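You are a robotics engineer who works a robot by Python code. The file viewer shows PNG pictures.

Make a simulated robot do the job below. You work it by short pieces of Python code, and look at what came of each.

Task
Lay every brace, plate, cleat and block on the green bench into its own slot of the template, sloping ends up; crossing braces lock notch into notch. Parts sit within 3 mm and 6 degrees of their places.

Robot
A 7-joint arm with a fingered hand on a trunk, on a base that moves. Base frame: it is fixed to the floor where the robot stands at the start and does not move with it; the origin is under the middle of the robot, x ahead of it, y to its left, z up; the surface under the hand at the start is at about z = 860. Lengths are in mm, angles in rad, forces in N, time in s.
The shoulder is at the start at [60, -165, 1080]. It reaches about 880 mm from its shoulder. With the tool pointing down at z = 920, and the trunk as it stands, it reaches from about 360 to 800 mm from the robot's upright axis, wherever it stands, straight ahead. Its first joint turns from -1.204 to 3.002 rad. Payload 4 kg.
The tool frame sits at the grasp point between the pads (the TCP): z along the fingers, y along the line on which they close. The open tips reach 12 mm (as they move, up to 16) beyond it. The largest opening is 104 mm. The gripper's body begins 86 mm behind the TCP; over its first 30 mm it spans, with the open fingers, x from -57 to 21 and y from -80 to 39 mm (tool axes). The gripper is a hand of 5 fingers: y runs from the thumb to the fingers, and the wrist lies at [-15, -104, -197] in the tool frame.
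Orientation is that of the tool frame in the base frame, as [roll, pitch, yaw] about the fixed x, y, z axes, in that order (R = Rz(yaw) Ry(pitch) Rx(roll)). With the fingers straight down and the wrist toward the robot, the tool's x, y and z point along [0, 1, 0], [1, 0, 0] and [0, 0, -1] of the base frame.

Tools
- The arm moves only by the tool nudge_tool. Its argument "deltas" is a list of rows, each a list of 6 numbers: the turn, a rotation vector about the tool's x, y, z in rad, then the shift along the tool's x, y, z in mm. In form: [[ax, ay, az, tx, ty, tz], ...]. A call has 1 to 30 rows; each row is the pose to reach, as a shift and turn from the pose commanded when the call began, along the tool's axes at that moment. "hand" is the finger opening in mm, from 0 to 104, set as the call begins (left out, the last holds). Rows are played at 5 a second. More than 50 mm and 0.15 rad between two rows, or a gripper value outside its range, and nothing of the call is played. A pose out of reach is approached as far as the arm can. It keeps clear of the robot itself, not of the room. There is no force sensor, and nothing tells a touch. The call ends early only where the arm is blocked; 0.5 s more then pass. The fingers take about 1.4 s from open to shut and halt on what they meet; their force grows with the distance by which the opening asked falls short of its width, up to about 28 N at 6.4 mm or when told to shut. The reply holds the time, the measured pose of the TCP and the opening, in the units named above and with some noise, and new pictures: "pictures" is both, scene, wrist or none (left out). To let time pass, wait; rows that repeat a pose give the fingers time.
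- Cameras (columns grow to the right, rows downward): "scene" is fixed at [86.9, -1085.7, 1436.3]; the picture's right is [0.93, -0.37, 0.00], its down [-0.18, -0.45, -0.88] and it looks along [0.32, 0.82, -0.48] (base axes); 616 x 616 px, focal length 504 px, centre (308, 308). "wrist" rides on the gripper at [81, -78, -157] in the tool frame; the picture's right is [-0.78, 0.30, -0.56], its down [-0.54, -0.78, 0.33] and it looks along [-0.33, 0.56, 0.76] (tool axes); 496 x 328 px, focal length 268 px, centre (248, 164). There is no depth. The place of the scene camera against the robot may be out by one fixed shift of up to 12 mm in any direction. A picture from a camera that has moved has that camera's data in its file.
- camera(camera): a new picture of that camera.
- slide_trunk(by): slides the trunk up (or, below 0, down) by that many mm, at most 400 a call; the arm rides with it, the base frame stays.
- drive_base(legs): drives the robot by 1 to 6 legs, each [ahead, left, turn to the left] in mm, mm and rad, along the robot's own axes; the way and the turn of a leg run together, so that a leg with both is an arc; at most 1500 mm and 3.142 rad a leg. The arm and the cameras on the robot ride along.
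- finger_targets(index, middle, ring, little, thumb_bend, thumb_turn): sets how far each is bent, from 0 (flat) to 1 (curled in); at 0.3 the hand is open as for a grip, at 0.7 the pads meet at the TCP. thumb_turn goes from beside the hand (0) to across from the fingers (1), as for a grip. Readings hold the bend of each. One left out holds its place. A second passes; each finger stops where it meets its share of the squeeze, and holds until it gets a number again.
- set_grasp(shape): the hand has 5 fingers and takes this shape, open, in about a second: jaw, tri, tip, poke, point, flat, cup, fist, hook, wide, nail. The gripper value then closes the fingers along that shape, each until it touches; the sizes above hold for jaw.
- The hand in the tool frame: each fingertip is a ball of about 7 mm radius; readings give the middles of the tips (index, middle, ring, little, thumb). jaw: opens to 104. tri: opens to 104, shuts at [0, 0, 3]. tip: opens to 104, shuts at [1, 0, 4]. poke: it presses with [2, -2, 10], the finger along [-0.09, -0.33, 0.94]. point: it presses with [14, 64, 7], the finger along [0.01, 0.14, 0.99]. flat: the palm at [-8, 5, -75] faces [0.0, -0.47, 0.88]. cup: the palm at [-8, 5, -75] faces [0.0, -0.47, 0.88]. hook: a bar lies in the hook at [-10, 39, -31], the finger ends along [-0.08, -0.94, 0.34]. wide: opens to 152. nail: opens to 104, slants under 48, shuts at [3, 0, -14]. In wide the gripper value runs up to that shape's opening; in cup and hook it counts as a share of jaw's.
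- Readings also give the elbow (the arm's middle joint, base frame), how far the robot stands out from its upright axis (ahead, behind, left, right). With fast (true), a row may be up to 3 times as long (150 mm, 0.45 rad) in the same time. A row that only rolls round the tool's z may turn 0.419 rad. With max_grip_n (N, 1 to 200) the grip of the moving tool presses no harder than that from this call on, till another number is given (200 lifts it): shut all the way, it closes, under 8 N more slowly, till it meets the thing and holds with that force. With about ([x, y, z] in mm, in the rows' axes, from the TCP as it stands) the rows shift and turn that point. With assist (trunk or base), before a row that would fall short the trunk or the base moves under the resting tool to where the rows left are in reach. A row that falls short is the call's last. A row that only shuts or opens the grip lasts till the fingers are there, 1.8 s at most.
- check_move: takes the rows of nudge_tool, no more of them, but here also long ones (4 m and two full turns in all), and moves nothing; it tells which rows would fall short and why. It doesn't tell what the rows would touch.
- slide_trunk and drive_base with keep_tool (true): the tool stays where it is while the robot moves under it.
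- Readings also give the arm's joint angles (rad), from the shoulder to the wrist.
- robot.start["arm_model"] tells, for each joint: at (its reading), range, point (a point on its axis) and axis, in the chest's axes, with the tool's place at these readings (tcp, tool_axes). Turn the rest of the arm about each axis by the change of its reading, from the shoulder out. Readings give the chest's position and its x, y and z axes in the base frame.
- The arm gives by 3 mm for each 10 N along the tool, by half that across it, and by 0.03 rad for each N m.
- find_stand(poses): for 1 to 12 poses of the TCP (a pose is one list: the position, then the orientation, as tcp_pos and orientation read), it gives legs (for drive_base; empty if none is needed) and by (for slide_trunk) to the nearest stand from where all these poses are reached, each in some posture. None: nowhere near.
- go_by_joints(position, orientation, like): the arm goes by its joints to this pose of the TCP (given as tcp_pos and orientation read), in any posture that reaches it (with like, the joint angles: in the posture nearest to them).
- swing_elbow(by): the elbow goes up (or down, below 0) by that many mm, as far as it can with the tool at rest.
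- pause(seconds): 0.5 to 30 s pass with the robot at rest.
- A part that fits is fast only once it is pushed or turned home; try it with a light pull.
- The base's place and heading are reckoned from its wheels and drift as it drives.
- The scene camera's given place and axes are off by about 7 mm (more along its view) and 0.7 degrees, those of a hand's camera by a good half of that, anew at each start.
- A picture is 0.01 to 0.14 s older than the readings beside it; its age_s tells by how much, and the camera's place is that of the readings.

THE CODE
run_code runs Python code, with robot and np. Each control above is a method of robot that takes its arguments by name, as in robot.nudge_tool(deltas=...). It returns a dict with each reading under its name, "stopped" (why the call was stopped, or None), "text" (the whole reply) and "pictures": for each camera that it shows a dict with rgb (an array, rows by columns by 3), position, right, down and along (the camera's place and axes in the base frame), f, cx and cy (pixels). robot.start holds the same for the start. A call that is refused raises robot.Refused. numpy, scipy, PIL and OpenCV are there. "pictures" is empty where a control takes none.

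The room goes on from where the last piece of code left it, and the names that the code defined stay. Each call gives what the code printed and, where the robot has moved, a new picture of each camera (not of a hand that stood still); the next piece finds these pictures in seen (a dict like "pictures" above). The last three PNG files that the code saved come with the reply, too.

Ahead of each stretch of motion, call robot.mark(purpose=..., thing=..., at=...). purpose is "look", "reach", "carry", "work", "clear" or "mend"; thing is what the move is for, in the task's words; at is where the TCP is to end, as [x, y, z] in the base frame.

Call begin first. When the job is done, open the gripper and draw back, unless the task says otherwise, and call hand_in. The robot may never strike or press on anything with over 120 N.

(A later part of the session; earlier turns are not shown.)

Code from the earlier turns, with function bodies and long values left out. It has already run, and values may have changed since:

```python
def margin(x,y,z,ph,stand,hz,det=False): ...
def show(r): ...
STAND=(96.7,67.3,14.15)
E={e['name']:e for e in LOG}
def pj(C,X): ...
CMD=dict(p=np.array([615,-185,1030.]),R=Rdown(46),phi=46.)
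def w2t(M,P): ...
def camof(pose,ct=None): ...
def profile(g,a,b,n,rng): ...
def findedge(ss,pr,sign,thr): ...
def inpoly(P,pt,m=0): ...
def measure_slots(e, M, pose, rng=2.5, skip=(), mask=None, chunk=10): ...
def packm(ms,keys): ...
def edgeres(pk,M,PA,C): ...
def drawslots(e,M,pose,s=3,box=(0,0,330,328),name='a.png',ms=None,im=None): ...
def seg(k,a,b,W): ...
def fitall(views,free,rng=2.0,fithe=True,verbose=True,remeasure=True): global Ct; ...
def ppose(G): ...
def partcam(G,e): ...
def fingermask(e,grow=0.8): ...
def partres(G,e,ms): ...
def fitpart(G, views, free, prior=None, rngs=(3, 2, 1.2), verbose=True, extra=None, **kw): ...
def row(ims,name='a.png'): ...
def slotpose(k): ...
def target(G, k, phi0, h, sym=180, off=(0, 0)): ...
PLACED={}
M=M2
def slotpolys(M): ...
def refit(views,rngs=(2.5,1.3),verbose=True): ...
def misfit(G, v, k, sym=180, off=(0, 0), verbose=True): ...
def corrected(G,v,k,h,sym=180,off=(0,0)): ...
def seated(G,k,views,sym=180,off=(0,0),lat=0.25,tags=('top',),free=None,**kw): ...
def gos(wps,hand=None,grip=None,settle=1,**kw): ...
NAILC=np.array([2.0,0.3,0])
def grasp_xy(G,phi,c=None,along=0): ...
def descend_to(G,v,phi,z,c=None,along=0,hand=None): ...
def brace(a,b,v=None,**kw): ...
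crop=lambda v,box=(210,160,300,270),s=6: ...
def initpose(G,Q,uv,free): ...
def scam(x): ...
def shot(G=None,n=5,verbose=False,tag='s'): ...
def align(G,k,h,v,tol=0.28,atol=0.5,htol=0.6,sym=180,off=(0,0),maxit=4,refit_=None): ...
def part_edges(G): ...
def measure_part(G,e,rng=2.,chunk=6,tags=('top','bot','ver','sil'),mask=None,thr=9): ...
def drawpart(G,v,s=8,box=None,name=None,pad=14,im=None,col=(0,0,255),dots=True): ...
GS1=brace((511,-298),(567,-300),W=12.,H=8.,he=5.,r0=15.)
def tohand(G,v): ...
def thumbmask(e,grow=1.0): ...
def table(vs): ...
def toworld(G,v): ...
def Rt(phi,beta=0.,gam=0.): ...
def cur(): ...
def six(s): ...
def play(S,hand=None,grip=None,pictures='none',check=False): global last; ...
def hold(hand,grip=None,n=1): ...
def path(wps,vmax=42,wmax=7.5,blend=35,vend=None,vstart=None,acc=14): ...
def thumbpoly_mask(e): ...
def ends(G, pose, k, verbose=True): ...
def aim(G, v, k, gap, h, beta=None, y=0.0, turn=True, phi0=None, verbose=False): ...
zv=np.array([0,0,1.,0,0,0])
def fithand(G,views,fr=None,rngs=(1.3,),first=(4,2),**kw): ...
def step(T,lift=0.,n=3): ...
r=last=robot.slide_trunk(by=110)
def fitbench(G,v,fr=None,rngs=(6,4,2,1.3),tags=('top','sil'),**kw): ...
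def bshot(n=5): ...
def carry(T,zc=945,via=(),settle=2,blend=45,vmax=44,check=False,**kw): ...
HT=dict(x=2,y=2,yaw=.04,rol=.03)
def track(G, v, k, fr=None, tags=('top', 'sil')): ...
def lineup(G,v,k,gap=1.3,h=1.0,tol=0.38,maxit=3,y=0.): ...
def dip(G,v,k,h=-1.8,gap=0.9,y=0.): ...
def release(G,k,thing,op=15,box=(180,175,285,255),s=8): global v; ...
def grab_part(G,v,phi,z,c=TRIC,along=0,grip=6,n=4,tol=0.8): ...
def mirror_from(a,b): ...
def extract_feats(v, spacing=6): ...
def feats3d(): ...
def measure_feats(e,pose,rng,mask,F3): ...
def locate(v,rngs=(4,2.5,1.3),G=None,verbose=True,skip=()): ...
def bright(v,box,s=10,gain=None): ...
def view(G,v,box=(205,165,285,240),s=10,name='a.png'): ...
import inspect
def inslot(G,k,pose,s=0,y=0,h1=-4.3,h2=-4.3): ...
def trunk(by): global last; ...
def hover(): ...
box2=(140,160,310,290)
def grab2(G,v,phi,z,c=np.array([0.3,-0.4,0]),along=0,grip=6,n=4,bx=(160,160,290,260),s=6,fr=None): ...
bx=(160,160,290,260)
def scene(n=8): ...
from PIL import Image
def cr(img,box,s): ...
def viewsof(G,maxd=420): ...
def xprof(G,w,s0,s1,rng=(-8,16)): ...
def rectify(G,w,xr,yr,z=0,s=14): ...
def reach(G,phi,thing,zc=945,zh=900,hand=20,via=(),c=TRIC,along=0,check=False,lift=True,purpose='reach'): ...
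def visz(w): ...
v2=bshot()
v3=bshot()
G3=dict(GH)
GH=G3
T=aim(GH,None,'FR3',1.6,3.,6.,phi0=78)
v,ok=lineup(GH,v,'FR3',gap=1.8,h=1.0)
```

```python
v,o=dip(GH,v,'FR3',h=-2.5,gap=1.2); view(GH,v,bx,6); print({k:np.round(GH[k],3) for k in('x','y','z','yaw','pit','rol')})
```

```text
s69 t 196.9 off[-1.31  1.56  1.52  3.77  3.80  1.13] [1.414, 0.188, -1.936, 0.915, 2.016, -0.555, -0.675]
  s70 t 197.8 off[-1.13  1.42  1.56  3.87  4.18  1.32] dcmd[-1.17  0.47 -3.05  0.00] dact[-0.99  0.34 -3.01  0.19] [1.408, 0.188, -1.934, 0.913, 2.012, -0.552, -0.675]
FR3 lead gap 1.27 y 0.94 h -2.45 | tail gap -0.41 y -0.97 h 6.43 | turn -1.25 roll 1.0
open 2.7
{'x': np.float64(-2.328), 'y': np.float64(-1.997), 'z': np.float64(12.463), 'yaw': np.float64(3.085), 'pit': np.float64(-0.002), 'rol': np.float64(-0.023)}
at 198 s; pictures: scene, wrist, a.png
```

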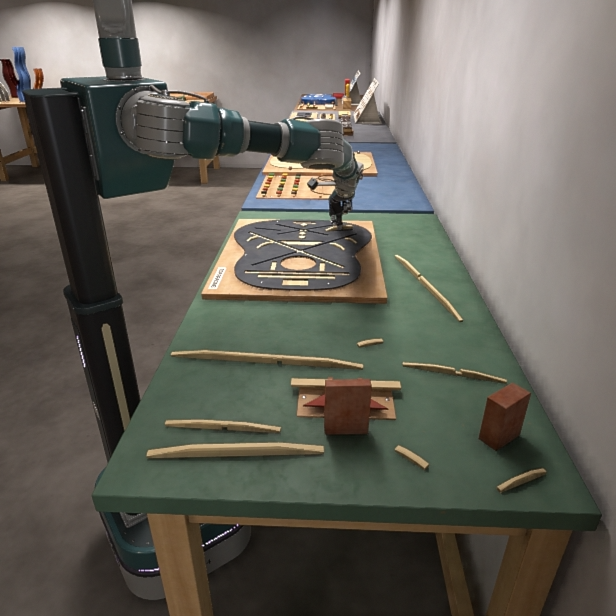

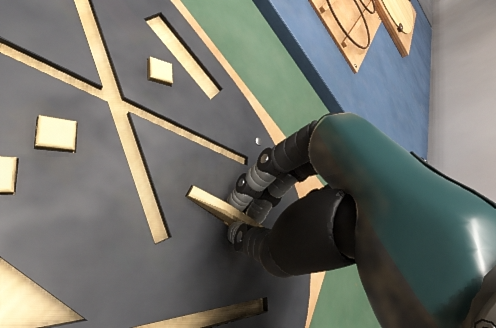

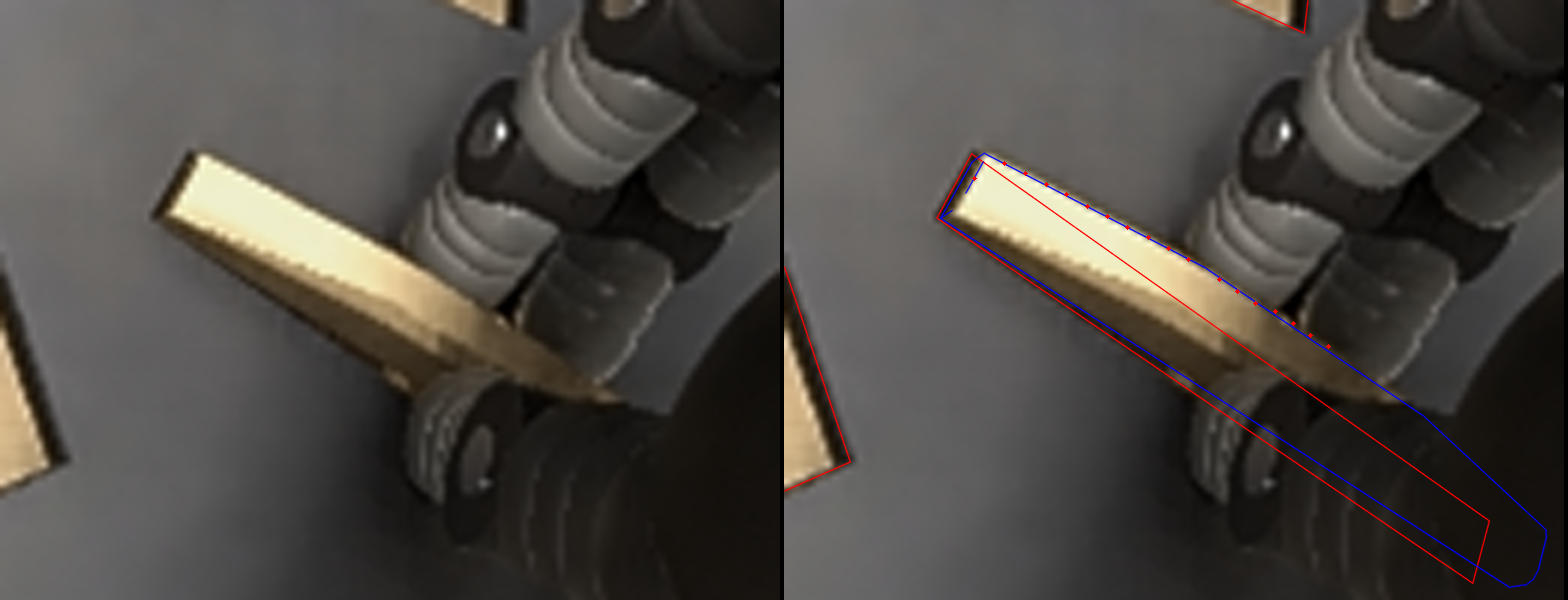

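```python
def big(w,box,s,gam=0.55,G=None,slots=True):
    im=bright(w,box,s).astype(float); im=(255*(im/255)**gam).astype(np.uint8); raw=im.copy()
    if slots: im=drawslots(E[w],M,E[w]['pose'],s,box,name=None,im=im)
    if G is not None: im=drawpart(G,w,s,box,None,im=im,dots=False)
    return raw,im
b3=(176,178,232,230)
a,b=big('s69',b3,15); c_,d=big(v,b3,15)
Image.fromarray(np.vstack([np.hstack([a,b]),np.hstack([c_,d])])).save('a.png')
```

```text
at 198 s; pictures: a.png
```

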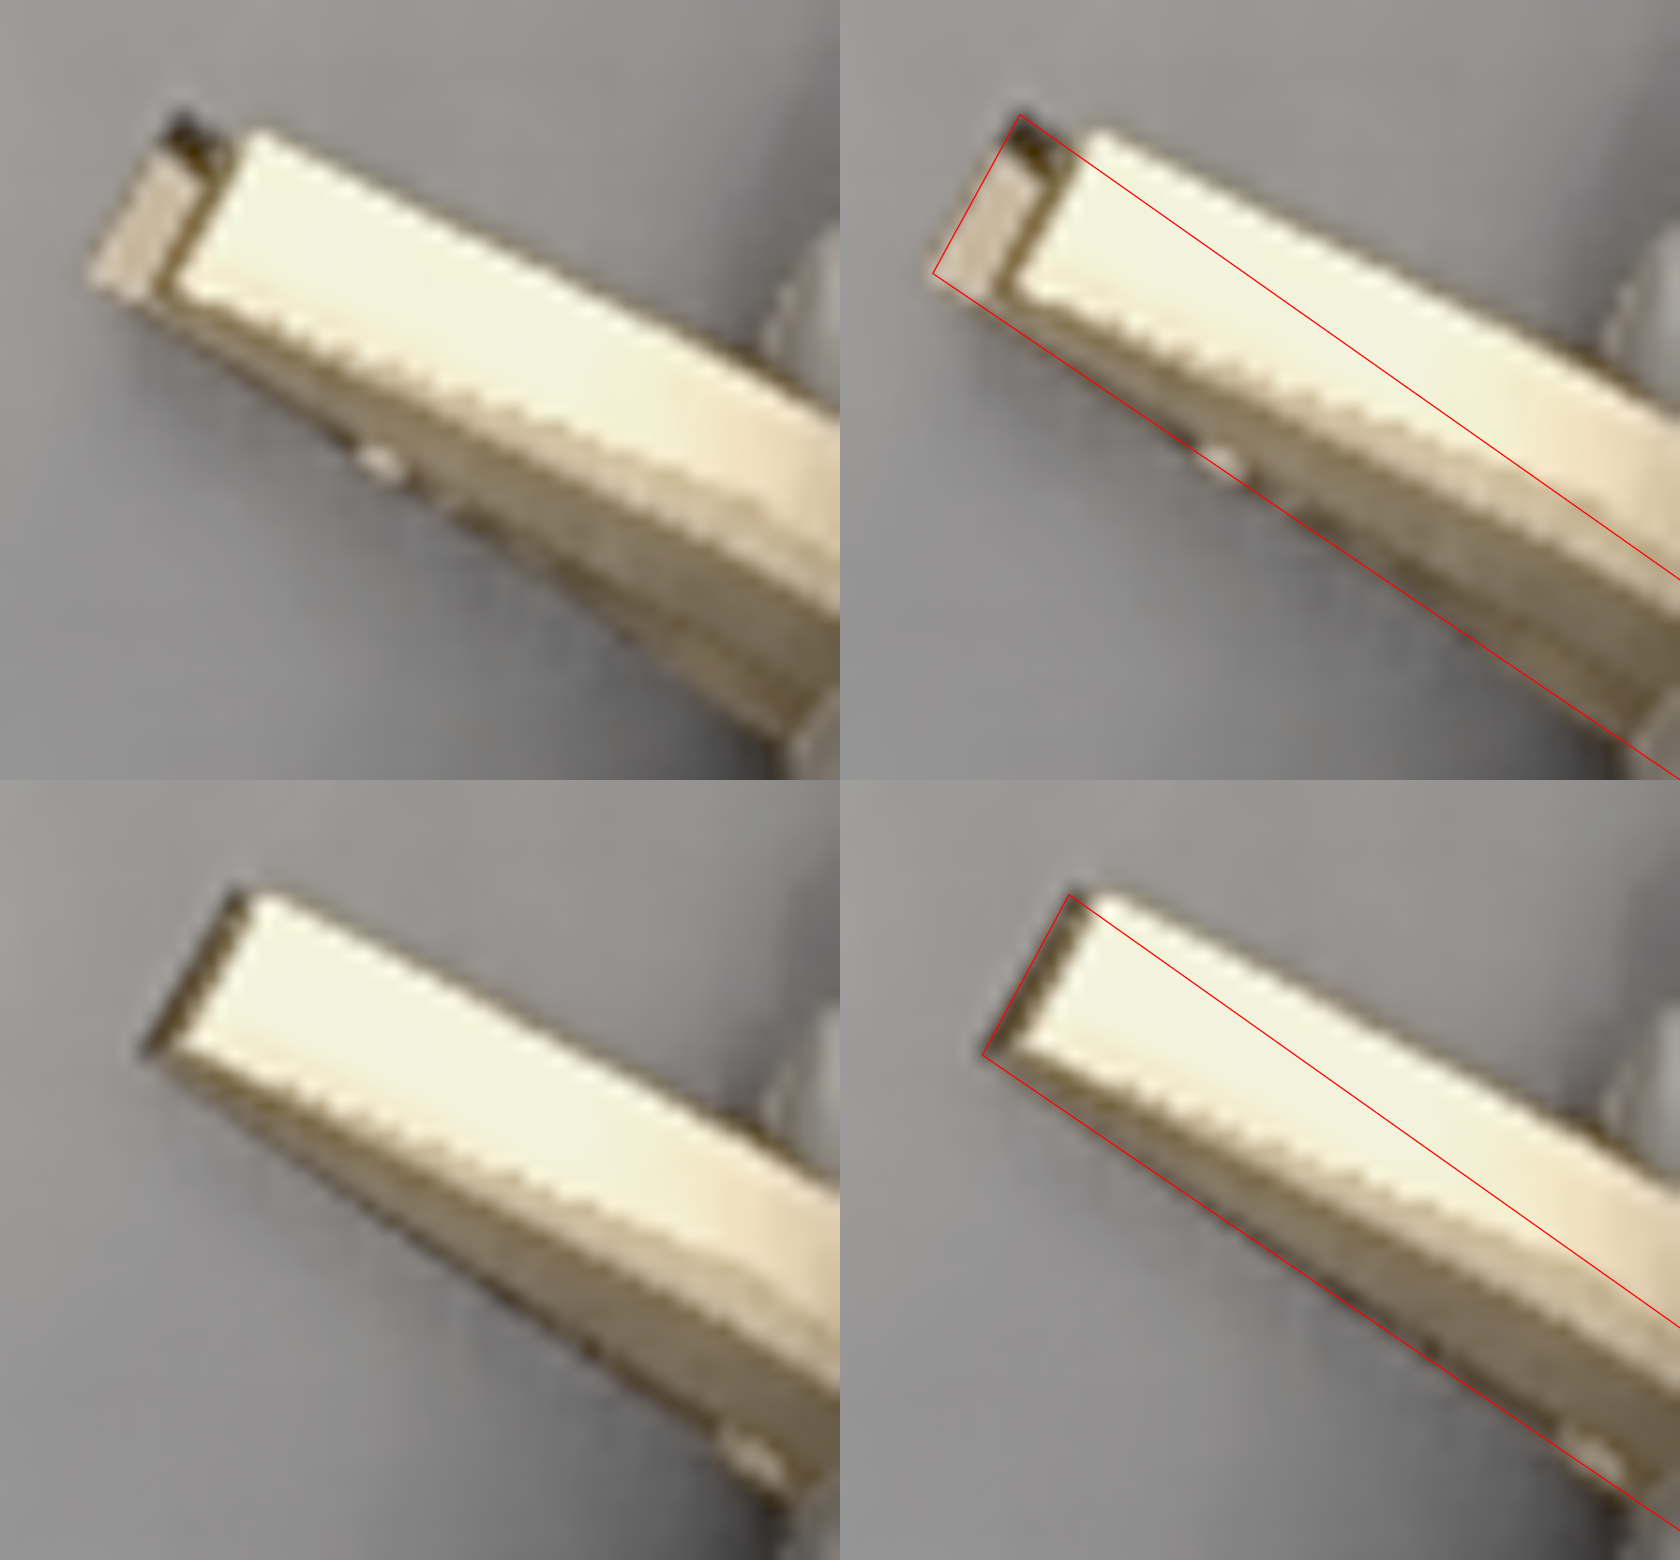

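```python
T=cur(); T[:3]+=o['b']*0.55+o['a']*0.1; play([T,T,T]); v0=v; v=shot(GH); table([v0,v]); o=track(GH,v,'FR3'); print({k:np.round(GH[k],3) for k in('x','y','z','yaw','pit','rol')})
a,b=big(v,b3,15); Image.fromarray(np.hstack([a,b])).save('a.png')
```

```text
s70 t 197.8 off[-1.13  1.42  1.56  3.87  4.18  1.32] [1.408, 0.188, -1.934, 0.913, 2.012, -0.552, -0.675]
  s71 t 198.5 off[-1.29  0.78  0.68  3.70  4.11  1.17] dcmd[0.02 0.56 0.00 0.00] dact[-0.14 -0.08 -0.88 -0.15] [1.407, 0.187, -1.934, 0.911, 2.012, -0.55, -0.675]
FR3 lead gap 0.92 y 0.84 h -3.35 | tail gap -0.05 y -1.11 h 5.53 | turn -1.28 roll 1.0
{'x': np.float64(-2.09), 'y': np.float64(-1.995), 'z': np.float64(12.463), 'yaw': np.float64(3.085), 'pit': np.float64(-0.002), 'rol': np.float64(-0.023)}
at 199 s; pictures: scene, wrist, a.png
```

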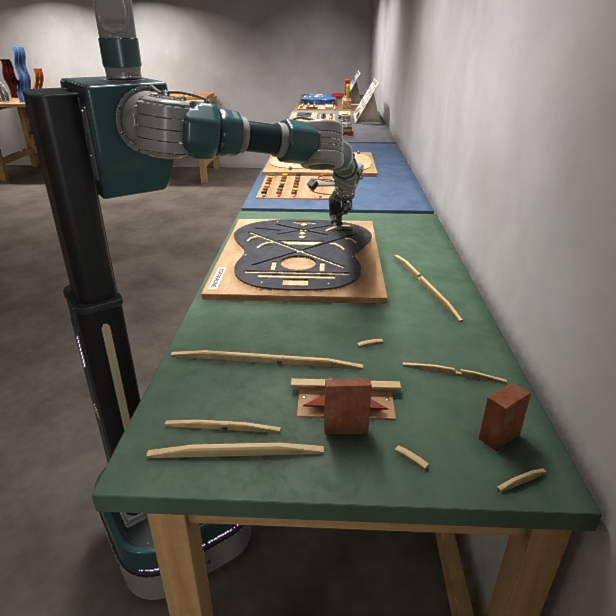

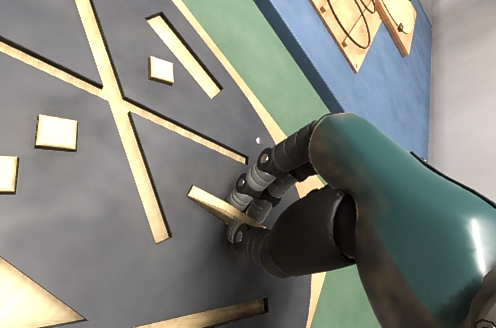

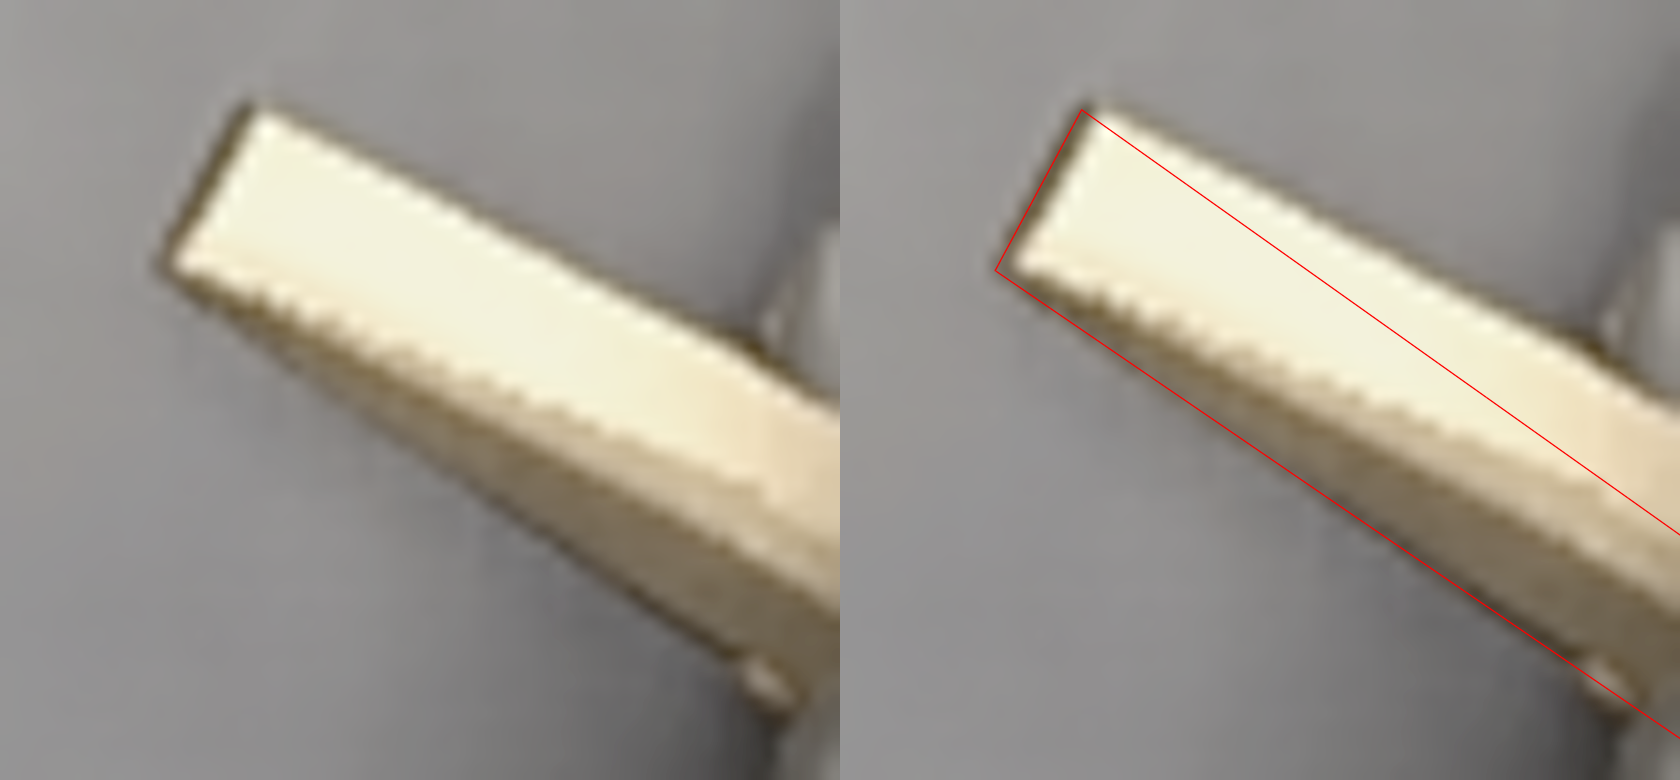

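```python
H=release(GH,'FR3','finger brace',op=17,box=bx,s=6)
```

```text
t 200.0 open 15.3 tips [[9.2, 14.6, 3.8], [-9.2, 15.3, 4.2], [-0.5, -17.5, 3.2]]
n 23 med 0.09 out 0 | x 737.36(0.22) y 296.96(0.21) z 882.79(0.53) yaw -12.40(0.30)deg pit 0.40(0.61)deg rol 3.08(1.21)deg
FR3 off along -0.04 across 0.03 height -3.01 turn -0.17 deg; pitch -0.40 roll 3.08 world [-0.03  0.04 -3.01]
at 200 s; pictures: scene, wrist, a.png
```

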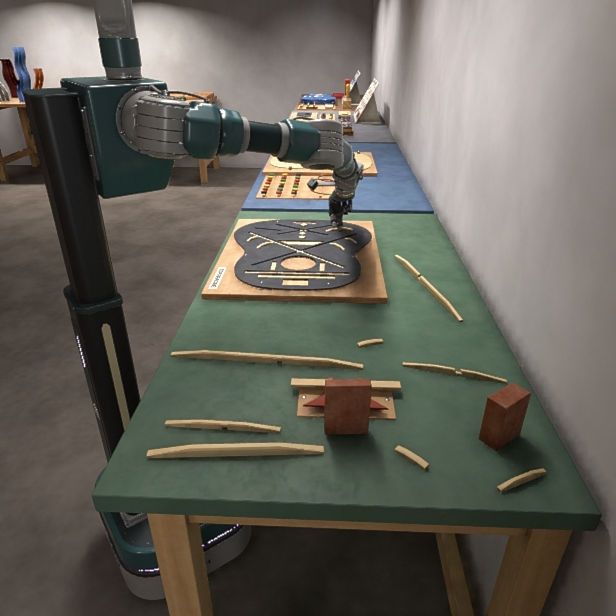

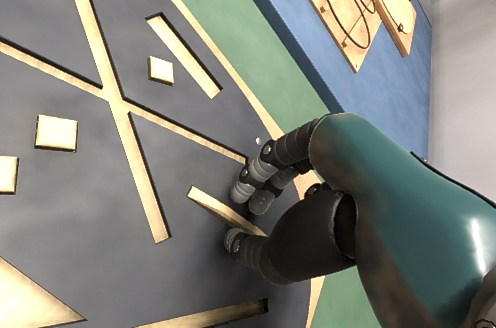

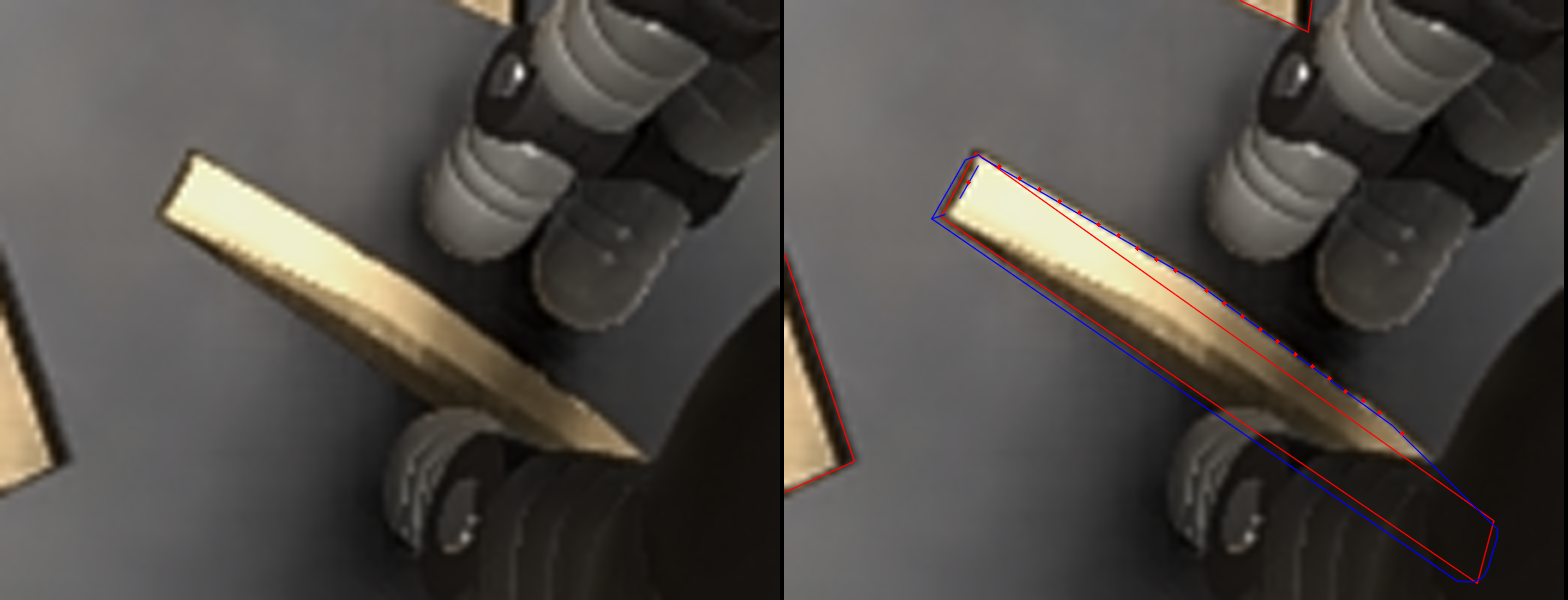

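```python
PLACED['FR3']=H
print({k:(np.round(w,2) if not isinstance(w,dict) else '') for k,w in GS1.items()})
G={a:b for a,b in GS1.items() if a!='_ms'}; G.update(W=12.0,L=55.8)
p,R=ppose(G); vs=[]
for k,e in E.items():
    if 'pose' not in e: continue
    C=camof(e['pose']); d=R.T@(p+[0,0,8]-C[0]); uv=pj(C,p+[0,0,8]); dep=(p-C[0])@C[1][:,2]
    if dep>0 and 5<uv[0]<490 and 5<uv[1]<323 and np.linalg.norm(d)<330: print(k,np.round(uv),'dist %.0f'%np.linalg.norm(d),'side angle %.0f'%np.degrees(np.arctan2(d[1],-d[2])),'along %.0f'%np.degrees(np.arctan2(d[0],-d[2]))); vs.append(k)
ims=[]
for w in ('C2b','g65'):
    G2=dict(G); fitbench(G2,w,rngs=(4,3,2,1.3)); ims.append(rectify(G2,w,(-36,36),(-10,16),s=16))
Image.fromarray(np.vstack(ims)).save('a.png')
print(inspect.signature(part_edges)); 
for ed in part_edges(G): print([np.round(x,1) if isinstance(x,np.ndarray) else x for x in ed])
```

```text
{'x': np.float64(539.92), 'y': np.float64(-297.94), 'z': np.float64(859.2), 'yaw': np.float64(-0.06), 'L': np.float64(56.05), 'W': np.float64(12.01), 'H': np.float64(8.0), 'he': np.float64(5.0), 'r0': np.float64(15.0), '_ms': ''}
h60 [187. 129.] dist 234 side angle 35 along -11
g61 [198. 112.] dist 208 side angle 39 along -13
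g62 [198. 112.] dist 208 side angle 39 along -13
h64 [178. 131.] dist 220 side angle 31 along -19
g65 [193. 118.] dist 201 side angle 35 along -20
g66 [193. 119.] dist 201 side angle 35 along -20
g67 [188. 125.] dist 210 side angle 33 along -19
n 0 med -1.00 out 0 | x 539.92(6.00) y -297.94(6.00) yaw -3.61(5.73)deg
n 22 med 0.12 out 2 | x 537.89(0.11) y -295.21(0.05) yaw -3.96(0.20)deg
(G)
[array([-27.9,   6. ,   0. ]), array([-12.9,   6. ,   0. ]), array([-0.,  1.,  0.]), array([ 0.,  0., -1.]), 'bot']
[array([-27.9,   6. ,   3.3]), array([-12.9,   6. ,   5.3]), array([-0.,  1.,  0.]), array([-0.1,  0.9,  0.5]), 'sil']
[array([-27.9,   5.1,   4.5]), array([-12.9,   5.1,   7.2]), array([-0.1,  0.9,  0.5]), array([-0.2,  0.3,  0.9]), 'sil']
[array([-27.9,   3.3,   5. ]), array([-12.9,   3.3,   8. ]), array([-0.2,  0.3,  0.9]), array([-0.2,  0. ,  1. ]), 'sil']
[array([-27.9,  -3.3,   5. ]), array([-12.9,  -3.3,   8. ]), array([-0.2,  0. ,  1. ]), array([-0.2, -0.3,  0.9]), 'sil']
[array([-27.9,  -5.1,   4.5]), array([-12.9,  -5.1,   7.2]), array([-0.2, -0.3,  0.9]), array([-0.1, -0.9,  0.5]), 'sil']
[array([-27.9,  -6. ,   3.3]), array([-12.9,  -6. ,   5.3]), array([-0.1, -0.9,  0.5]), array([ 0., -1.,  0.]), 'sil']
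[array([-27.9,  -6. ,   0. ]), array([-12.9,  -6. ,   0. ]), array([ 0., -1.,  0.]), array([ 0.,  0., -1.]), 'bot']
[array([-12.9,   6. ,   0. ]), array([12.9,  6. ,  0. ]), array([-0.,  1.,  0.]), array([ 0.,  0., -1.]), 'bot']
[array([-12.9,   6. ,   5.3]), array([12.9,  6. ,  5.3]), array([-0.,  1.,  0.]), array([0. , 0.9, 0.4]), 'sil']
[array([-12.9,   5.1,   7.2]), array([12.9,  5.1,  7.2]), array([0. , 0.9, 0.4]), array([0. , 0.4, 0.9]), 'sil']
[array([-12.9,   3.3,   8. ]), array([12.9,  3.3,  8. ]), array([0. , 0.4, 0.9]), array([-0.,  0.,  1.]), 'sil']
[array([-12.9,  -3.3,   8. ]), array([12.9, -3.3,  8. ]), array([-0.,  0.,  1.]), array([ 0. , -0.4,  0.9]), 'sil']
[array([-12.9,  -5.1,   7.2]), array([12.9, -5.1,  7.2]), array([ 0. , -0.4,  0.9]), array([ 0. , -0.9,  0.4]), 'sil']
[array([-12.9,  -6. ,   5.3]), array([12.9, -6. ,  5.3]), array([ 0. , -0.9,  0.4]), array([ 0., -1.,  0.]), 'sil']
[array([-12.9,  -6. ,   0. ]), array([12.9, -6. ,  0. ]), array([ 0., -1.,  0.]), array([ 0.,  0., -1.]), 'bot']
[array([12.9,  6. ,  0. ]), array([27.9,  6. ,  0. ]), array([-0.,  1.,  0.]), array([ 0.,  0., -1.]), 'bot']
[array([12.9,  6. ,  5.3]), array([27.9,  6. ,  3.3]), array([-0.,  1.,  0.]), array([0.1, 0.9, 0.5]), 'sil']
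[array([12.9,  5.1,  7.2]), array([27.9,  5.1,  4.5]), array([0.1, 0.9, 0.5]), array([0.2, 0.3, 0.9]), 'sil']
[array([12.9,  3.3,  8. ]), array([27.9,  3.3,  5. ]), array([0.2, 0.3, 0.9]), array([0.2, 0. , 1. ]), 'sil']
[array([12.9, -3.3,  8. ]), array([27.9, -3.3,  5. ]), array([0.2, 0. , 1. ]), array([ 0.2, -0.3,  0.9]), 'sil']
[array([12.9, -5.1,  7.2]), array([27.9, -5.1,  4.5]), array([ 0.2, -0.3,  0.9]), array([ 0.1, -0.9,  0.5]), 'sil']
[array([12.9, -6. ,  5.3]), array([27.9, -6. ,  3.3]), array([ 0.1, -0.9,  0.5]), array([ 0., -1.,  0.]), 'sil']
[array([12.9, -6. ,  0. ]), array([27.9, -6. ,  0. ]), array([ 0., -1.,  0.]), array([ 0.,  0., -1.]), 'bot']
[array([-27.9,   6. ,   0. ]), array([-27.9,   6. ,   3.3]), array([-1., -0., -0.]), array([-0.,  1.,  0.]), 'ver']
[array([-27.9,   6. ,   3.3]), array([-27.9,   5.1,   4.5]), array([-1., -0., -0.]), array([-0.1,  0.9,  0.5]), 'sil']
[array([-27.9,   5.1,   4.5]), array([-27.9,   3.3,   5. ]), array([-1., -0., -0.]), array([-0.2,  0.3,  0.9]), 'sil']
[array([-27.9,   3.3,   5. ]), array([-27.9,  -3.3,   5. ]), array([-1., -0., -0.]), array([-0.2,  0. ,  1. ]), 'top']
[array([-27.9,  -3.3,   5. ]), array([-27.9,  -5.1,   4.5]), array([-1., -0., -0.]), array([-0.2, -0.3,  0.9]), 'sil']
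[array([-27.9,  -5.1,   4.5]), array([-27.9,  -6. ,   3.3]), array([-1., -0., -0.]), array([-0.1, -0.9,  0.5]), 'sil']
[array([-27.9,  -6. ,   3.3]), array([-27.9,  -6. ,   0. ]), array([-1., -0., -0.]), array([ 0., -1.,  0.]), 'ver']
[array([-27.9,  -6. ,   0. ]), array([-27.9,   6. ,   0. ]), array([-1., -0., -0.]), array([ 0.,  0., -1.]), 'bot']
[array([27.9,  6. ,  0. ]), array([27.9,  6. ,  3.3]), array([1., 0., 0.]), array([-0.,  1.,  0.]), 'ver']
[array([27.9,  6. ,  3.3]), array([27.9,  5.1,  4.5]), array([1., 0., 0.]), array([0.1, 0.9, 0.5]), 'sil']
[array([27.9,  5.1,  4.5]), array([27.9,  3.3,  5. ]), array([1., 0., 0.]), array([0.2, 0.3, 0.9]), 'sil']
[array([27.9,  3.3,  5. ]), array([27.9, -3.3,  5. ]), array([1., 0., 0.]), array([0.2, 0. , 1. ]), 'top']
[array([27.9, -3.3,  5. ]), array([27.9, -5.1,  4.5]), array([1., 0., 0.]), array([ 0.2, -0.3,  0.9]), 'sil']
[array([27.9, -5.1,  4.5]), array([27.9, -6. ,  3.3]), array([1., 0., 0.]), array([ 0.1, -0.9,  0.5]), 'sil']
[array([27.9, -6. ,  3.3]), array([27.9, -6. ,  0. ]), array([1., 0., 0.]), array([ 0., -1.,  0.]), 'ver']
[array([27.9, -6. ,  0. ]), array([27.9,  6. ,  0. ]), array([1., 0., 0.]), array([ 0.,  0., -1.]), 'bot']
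at 200 s; pictures: a.png
```

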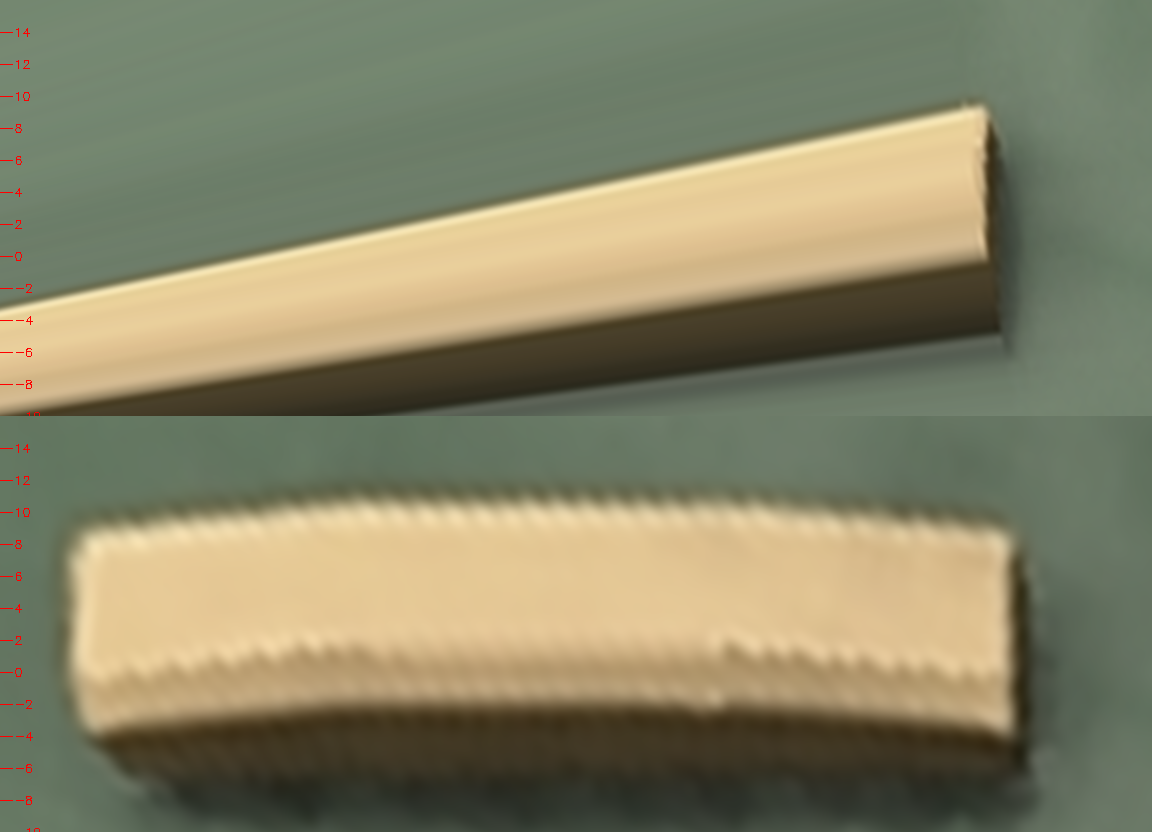

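```python
GS=dict(G); GS.update(x=538.6,y=-296.8)
gx,gy=grasp_xy(GS,86,NAILC); p=CMD['p']
print(margin(gx,gy,851,86,STAND,1288))
robot.mark(purpose='reach',thing='sound-hole brace',at=[float(gx),float(gy),852.])
gos([(p[0],p[1],935,CMD['phi']),(gx,gy,935,86),(gx,gy,895,86)],blend=45,vmax=48,acc=16,vstart=8,settle=0)
last=robot.set_grasp(shape='nail'); v=hover(); fitbench(GS,v); visz(v)
row([bright(v,box2,5),drawpart(GS,v,5,box2,None)],'a.png')
```

```text
0.5253668355973509
t 203.8 tcp [ 536.5 -297.8  894.6] phi 86.13 z-ax [ 0.     0.005 -1.   ] open 15.4 stopped None
  q [1.271, 1.611, -1.892, 1.48, 2.435, -1.0, -1.869] elbow [276.7, -402.4, 1278.4] chest [97.3, 67.5, 1287.4]
offset [-4.3  0.4  0.4]
n 20 med 0.08 out 2 | x 538.50(0.12) y -296.08(0.05) yaw -3.73(0.17)deg
tmp n 30 0 med 0.12 out 1 vs readings [ 0.7 -0.5  0.3] [ 0.3 -0.7 -0.2] sd [0.45 0.68 0.43] | vs cmd [-3.57 -0.08  0.75]
h73 reading [ 536.3 -296.8  895.4] vision [ 537.  -297.3  895.8] cmd [ 540.6 -297.2  895. ]
at 205 s; pictures: scene, wrist, a.png
```

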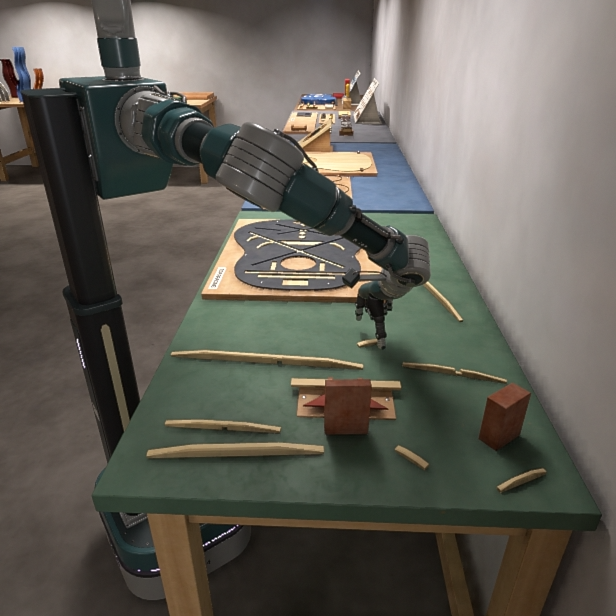

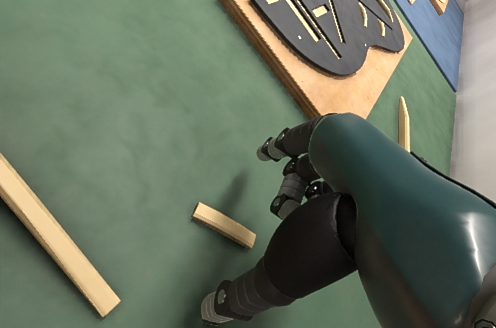

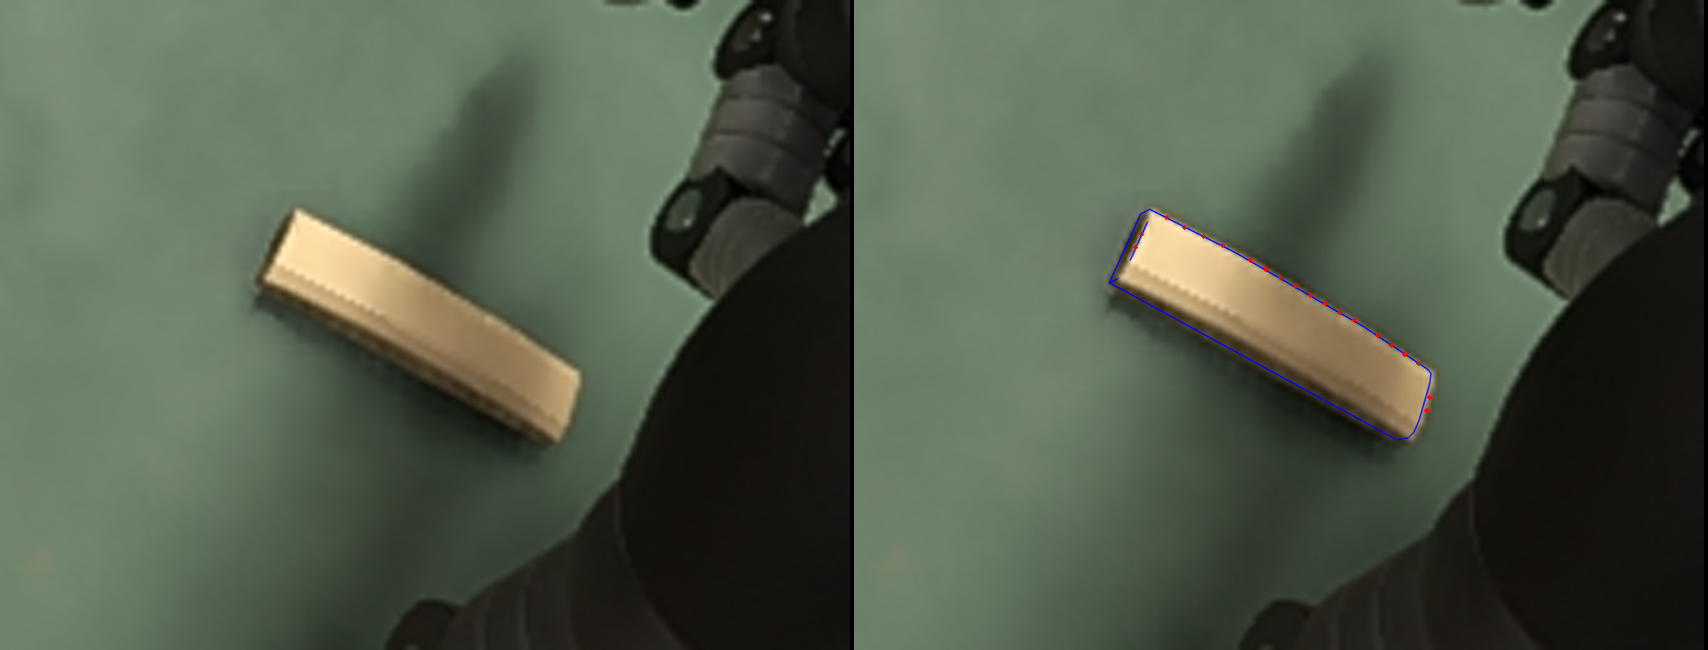

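```python
Gx=dict(GS); fitbench(Gx,v,fr=dict(x=3,y=3,yaw=.05,L=2,H=1.5,he=1.5),rngs=(2,1.3))
g=grasp_xy(GS,86.3,NAILC)-0.75*(E[v]['pose'][0]-E[v]['cmd'][0])[:2]; p=CMD['p']
zs=[890,884,878,872,866,861,857,854,852,851,851]
S=[(p[0]+(g[0]-p[0])*min(1,(i+1)/5),p[1]+(g[1]-p[1])*min(1,(i+1)/5),z,86.3) for i,z in enumerate(zs)]
r=play(S,hand=23); show(r); v1=bshot(); visz(v1); print(last['fingertips'])
G1={a:b for a,b in GS.items() if a!='_ms'}
bn=(185,160,300,260)
fitpart(G1,[v1],dict(x=3,y=3,yaw=.03),rngs=(4,2,1.3),chunk=4,thr=6,tags=('top','sil'),mask=fingermask(E[v1])); Gt=tohand(G1,v1); print({k:np.round(Gt[k],3) for k in('x','y','z','yaw')})
row([bright(v1,bn,7),drawpart(G1,v1,7,bn,None)],'a.png')
```

```text
n 20 med 0.04 out 0 | x 538.84(0.52) y -296.19(0.27) yaw -3.78(0.17)deg L 56.51(0.37) H 8.43(1.04) he 4.76(1.07)
t 207.2 tcp [ 542.1 -297.6  852.6] phi 86.13 z-ax [ 0.     0.003 -1.   ] open 22.7 stopped None
  q [1.187, 1.511, -1.937, 1.374, 2.559, -0.934, -1.997] elbow [307.7, -391.1, 1267.1] chest [97.4, 67.2, 1286.2]
tmp n 5 0 med 0.07 out 1 vs readings [-0.8 -1.1 -2.7] [-2.5  0.5  0.4] sd [0.73 0.8  0.39] | vs cmd [-2.82 -1.12 -1.51]
g74 reading [ 541.7 -296.8  852.2] vision [ 540.9 -297.9  849.5] cmd [ 543.7 -296.8  851. ]
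[[2.8, 17.6, -14.8], [-8.9, -4.4, -47.0], [-24.9, -6.5, -56.4], [-35.5, -8.7, -62.3], [1.9, -18.3, -15.0]]
n 15 med 0.01 out 0 | x 538.63(0.09) y -295.60(0.06) yaw -3.74(0.25)deg
{'x': np.float64(3.148), 'y': np.float64(1.006), 'z': np.float64(-7.017), 'yaw': np.float64(-3.138)}
at 207 s; pictures: scene, wrist, a.png
```

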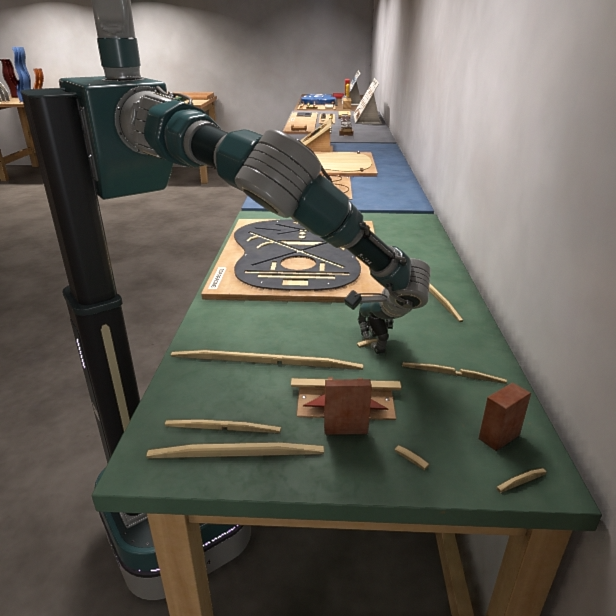

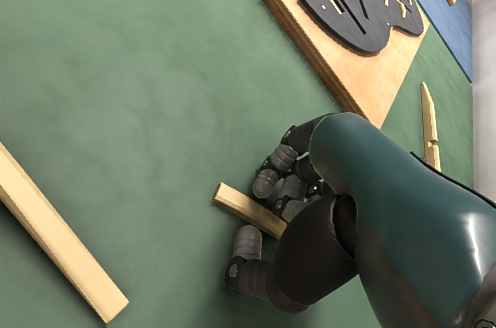

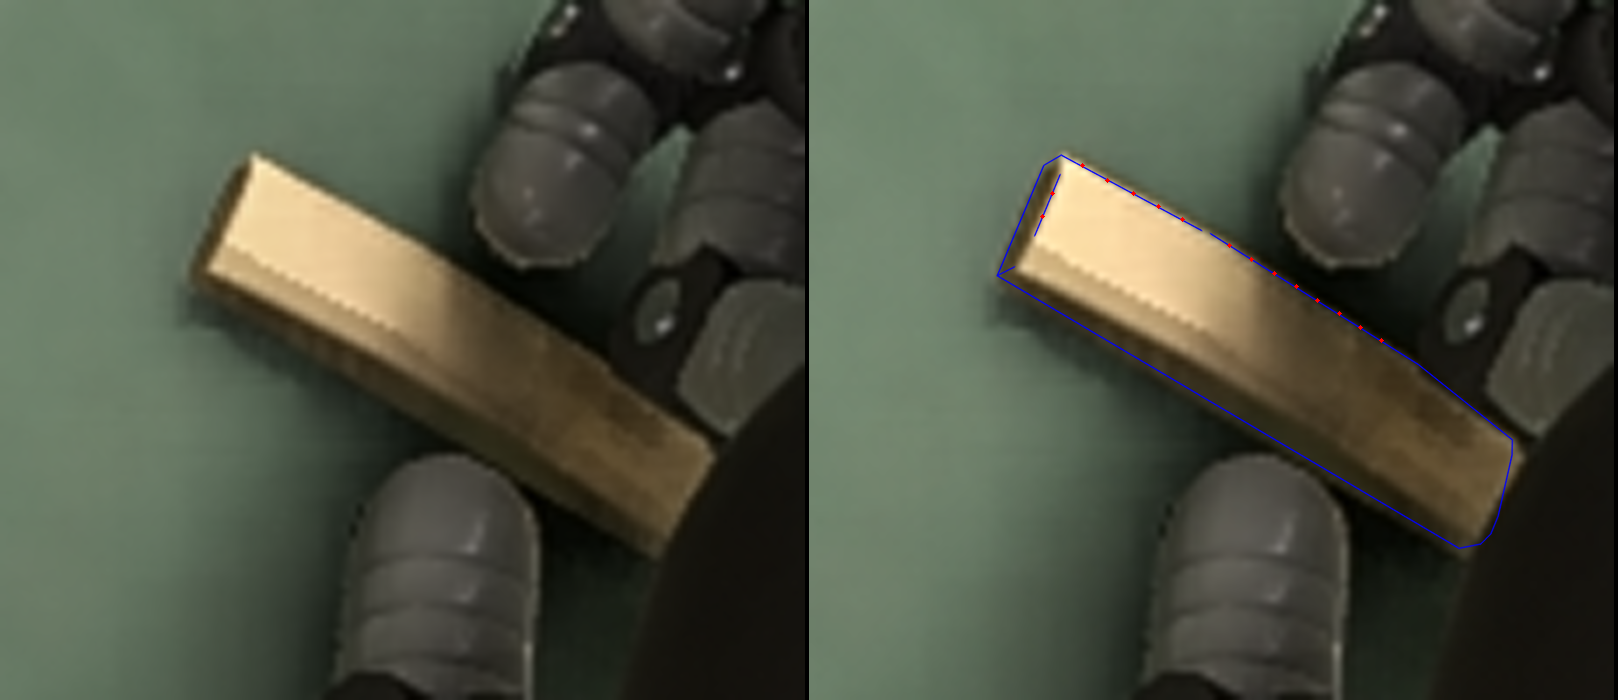

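```python
ZB=860.4
def partmask(e):
    m=fingermask(e).copy(); return m
def fitn(G,w,fr,rngs=(3,2,1.3),tags=('top','sil'),**kw):
    return fitpart(G,[w],fr,rngs=rngs,chunk=4,thr=6,tags=tags,mask=partmask(E[w]),**kw)
G1.update(z=ZB,L=56.0); fitn(G1,v1,dict(x=3,y=3,yaw=.03))
hold(0,5,n=3); v2=bshot()
GH=tohand(G1,v2); GH['z']=-7.9; fitn(GH,v2,dict(x=3,y=3,yaw=.05,rol=.03)); print({k:np.round(GH[k],3) for k in('x','y','z','yaw','pit','rol')},E[v2]['pose'][0])
robot.mark(purpose='carry',thing='sound-hole brace',at=[458.,113.,880.])
T=cur(); play([T+4*zv,T+10*zv,T+14*zv,T+14*zv]); v3=bshot(); print(last['fingertips'],last['opening'])
G3=dict(GH); fitn(G3,v3,dict(x=3,y=3,yaw=.05,rol=.03))
row([drawpart(GH,v2,7,bn,None,im=bright(v2,bn,7)),drawpart(G3,v3,7,bn,None,im=bright(v3,bn,7))],'a.png')
```

```text
n 14 med 0.03 out 0 | x 538.25(0.09) y -296.25(0.07) yaw -3.70(0.27)deg
t 208.3 open 10.9 tips [[3.7, 10.7, -14.5], [-9.2, -4.2, -48.5], [2.6, -14.3, -14.7]]
n 9 med 0.03 out 0 | x 4.13(0.09) y -0.05(0.19) yaw -178.36(0.50)deg rol -0.09(1.60)deg
{'x': np.float64(4.13), 'y': np.float64(-0.049), 'z': np.float64(-7.9), 'yaw': np.float64(-3.113), 'pit': np.float64(0.001), 'rol': np.float64(-0.002)} [ 543.58343317 -296.62719307  851.59783104]
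[[2.4, 9.9, -13.4], [-9.3, -2.7, -55.4], [-25.0, -6.5, -63.4], [-36.4, -5.6, -69.2], [2.5, -13.5, -15.4]] 8.1
n 8 med 0.02 out 0 | x 4.33(0.09) y -0.46(0.28) yaw -178.04(0.76)deg rol -0.12(1.64)deg
at 209 s; pictures: scene, wrist, a.png
```

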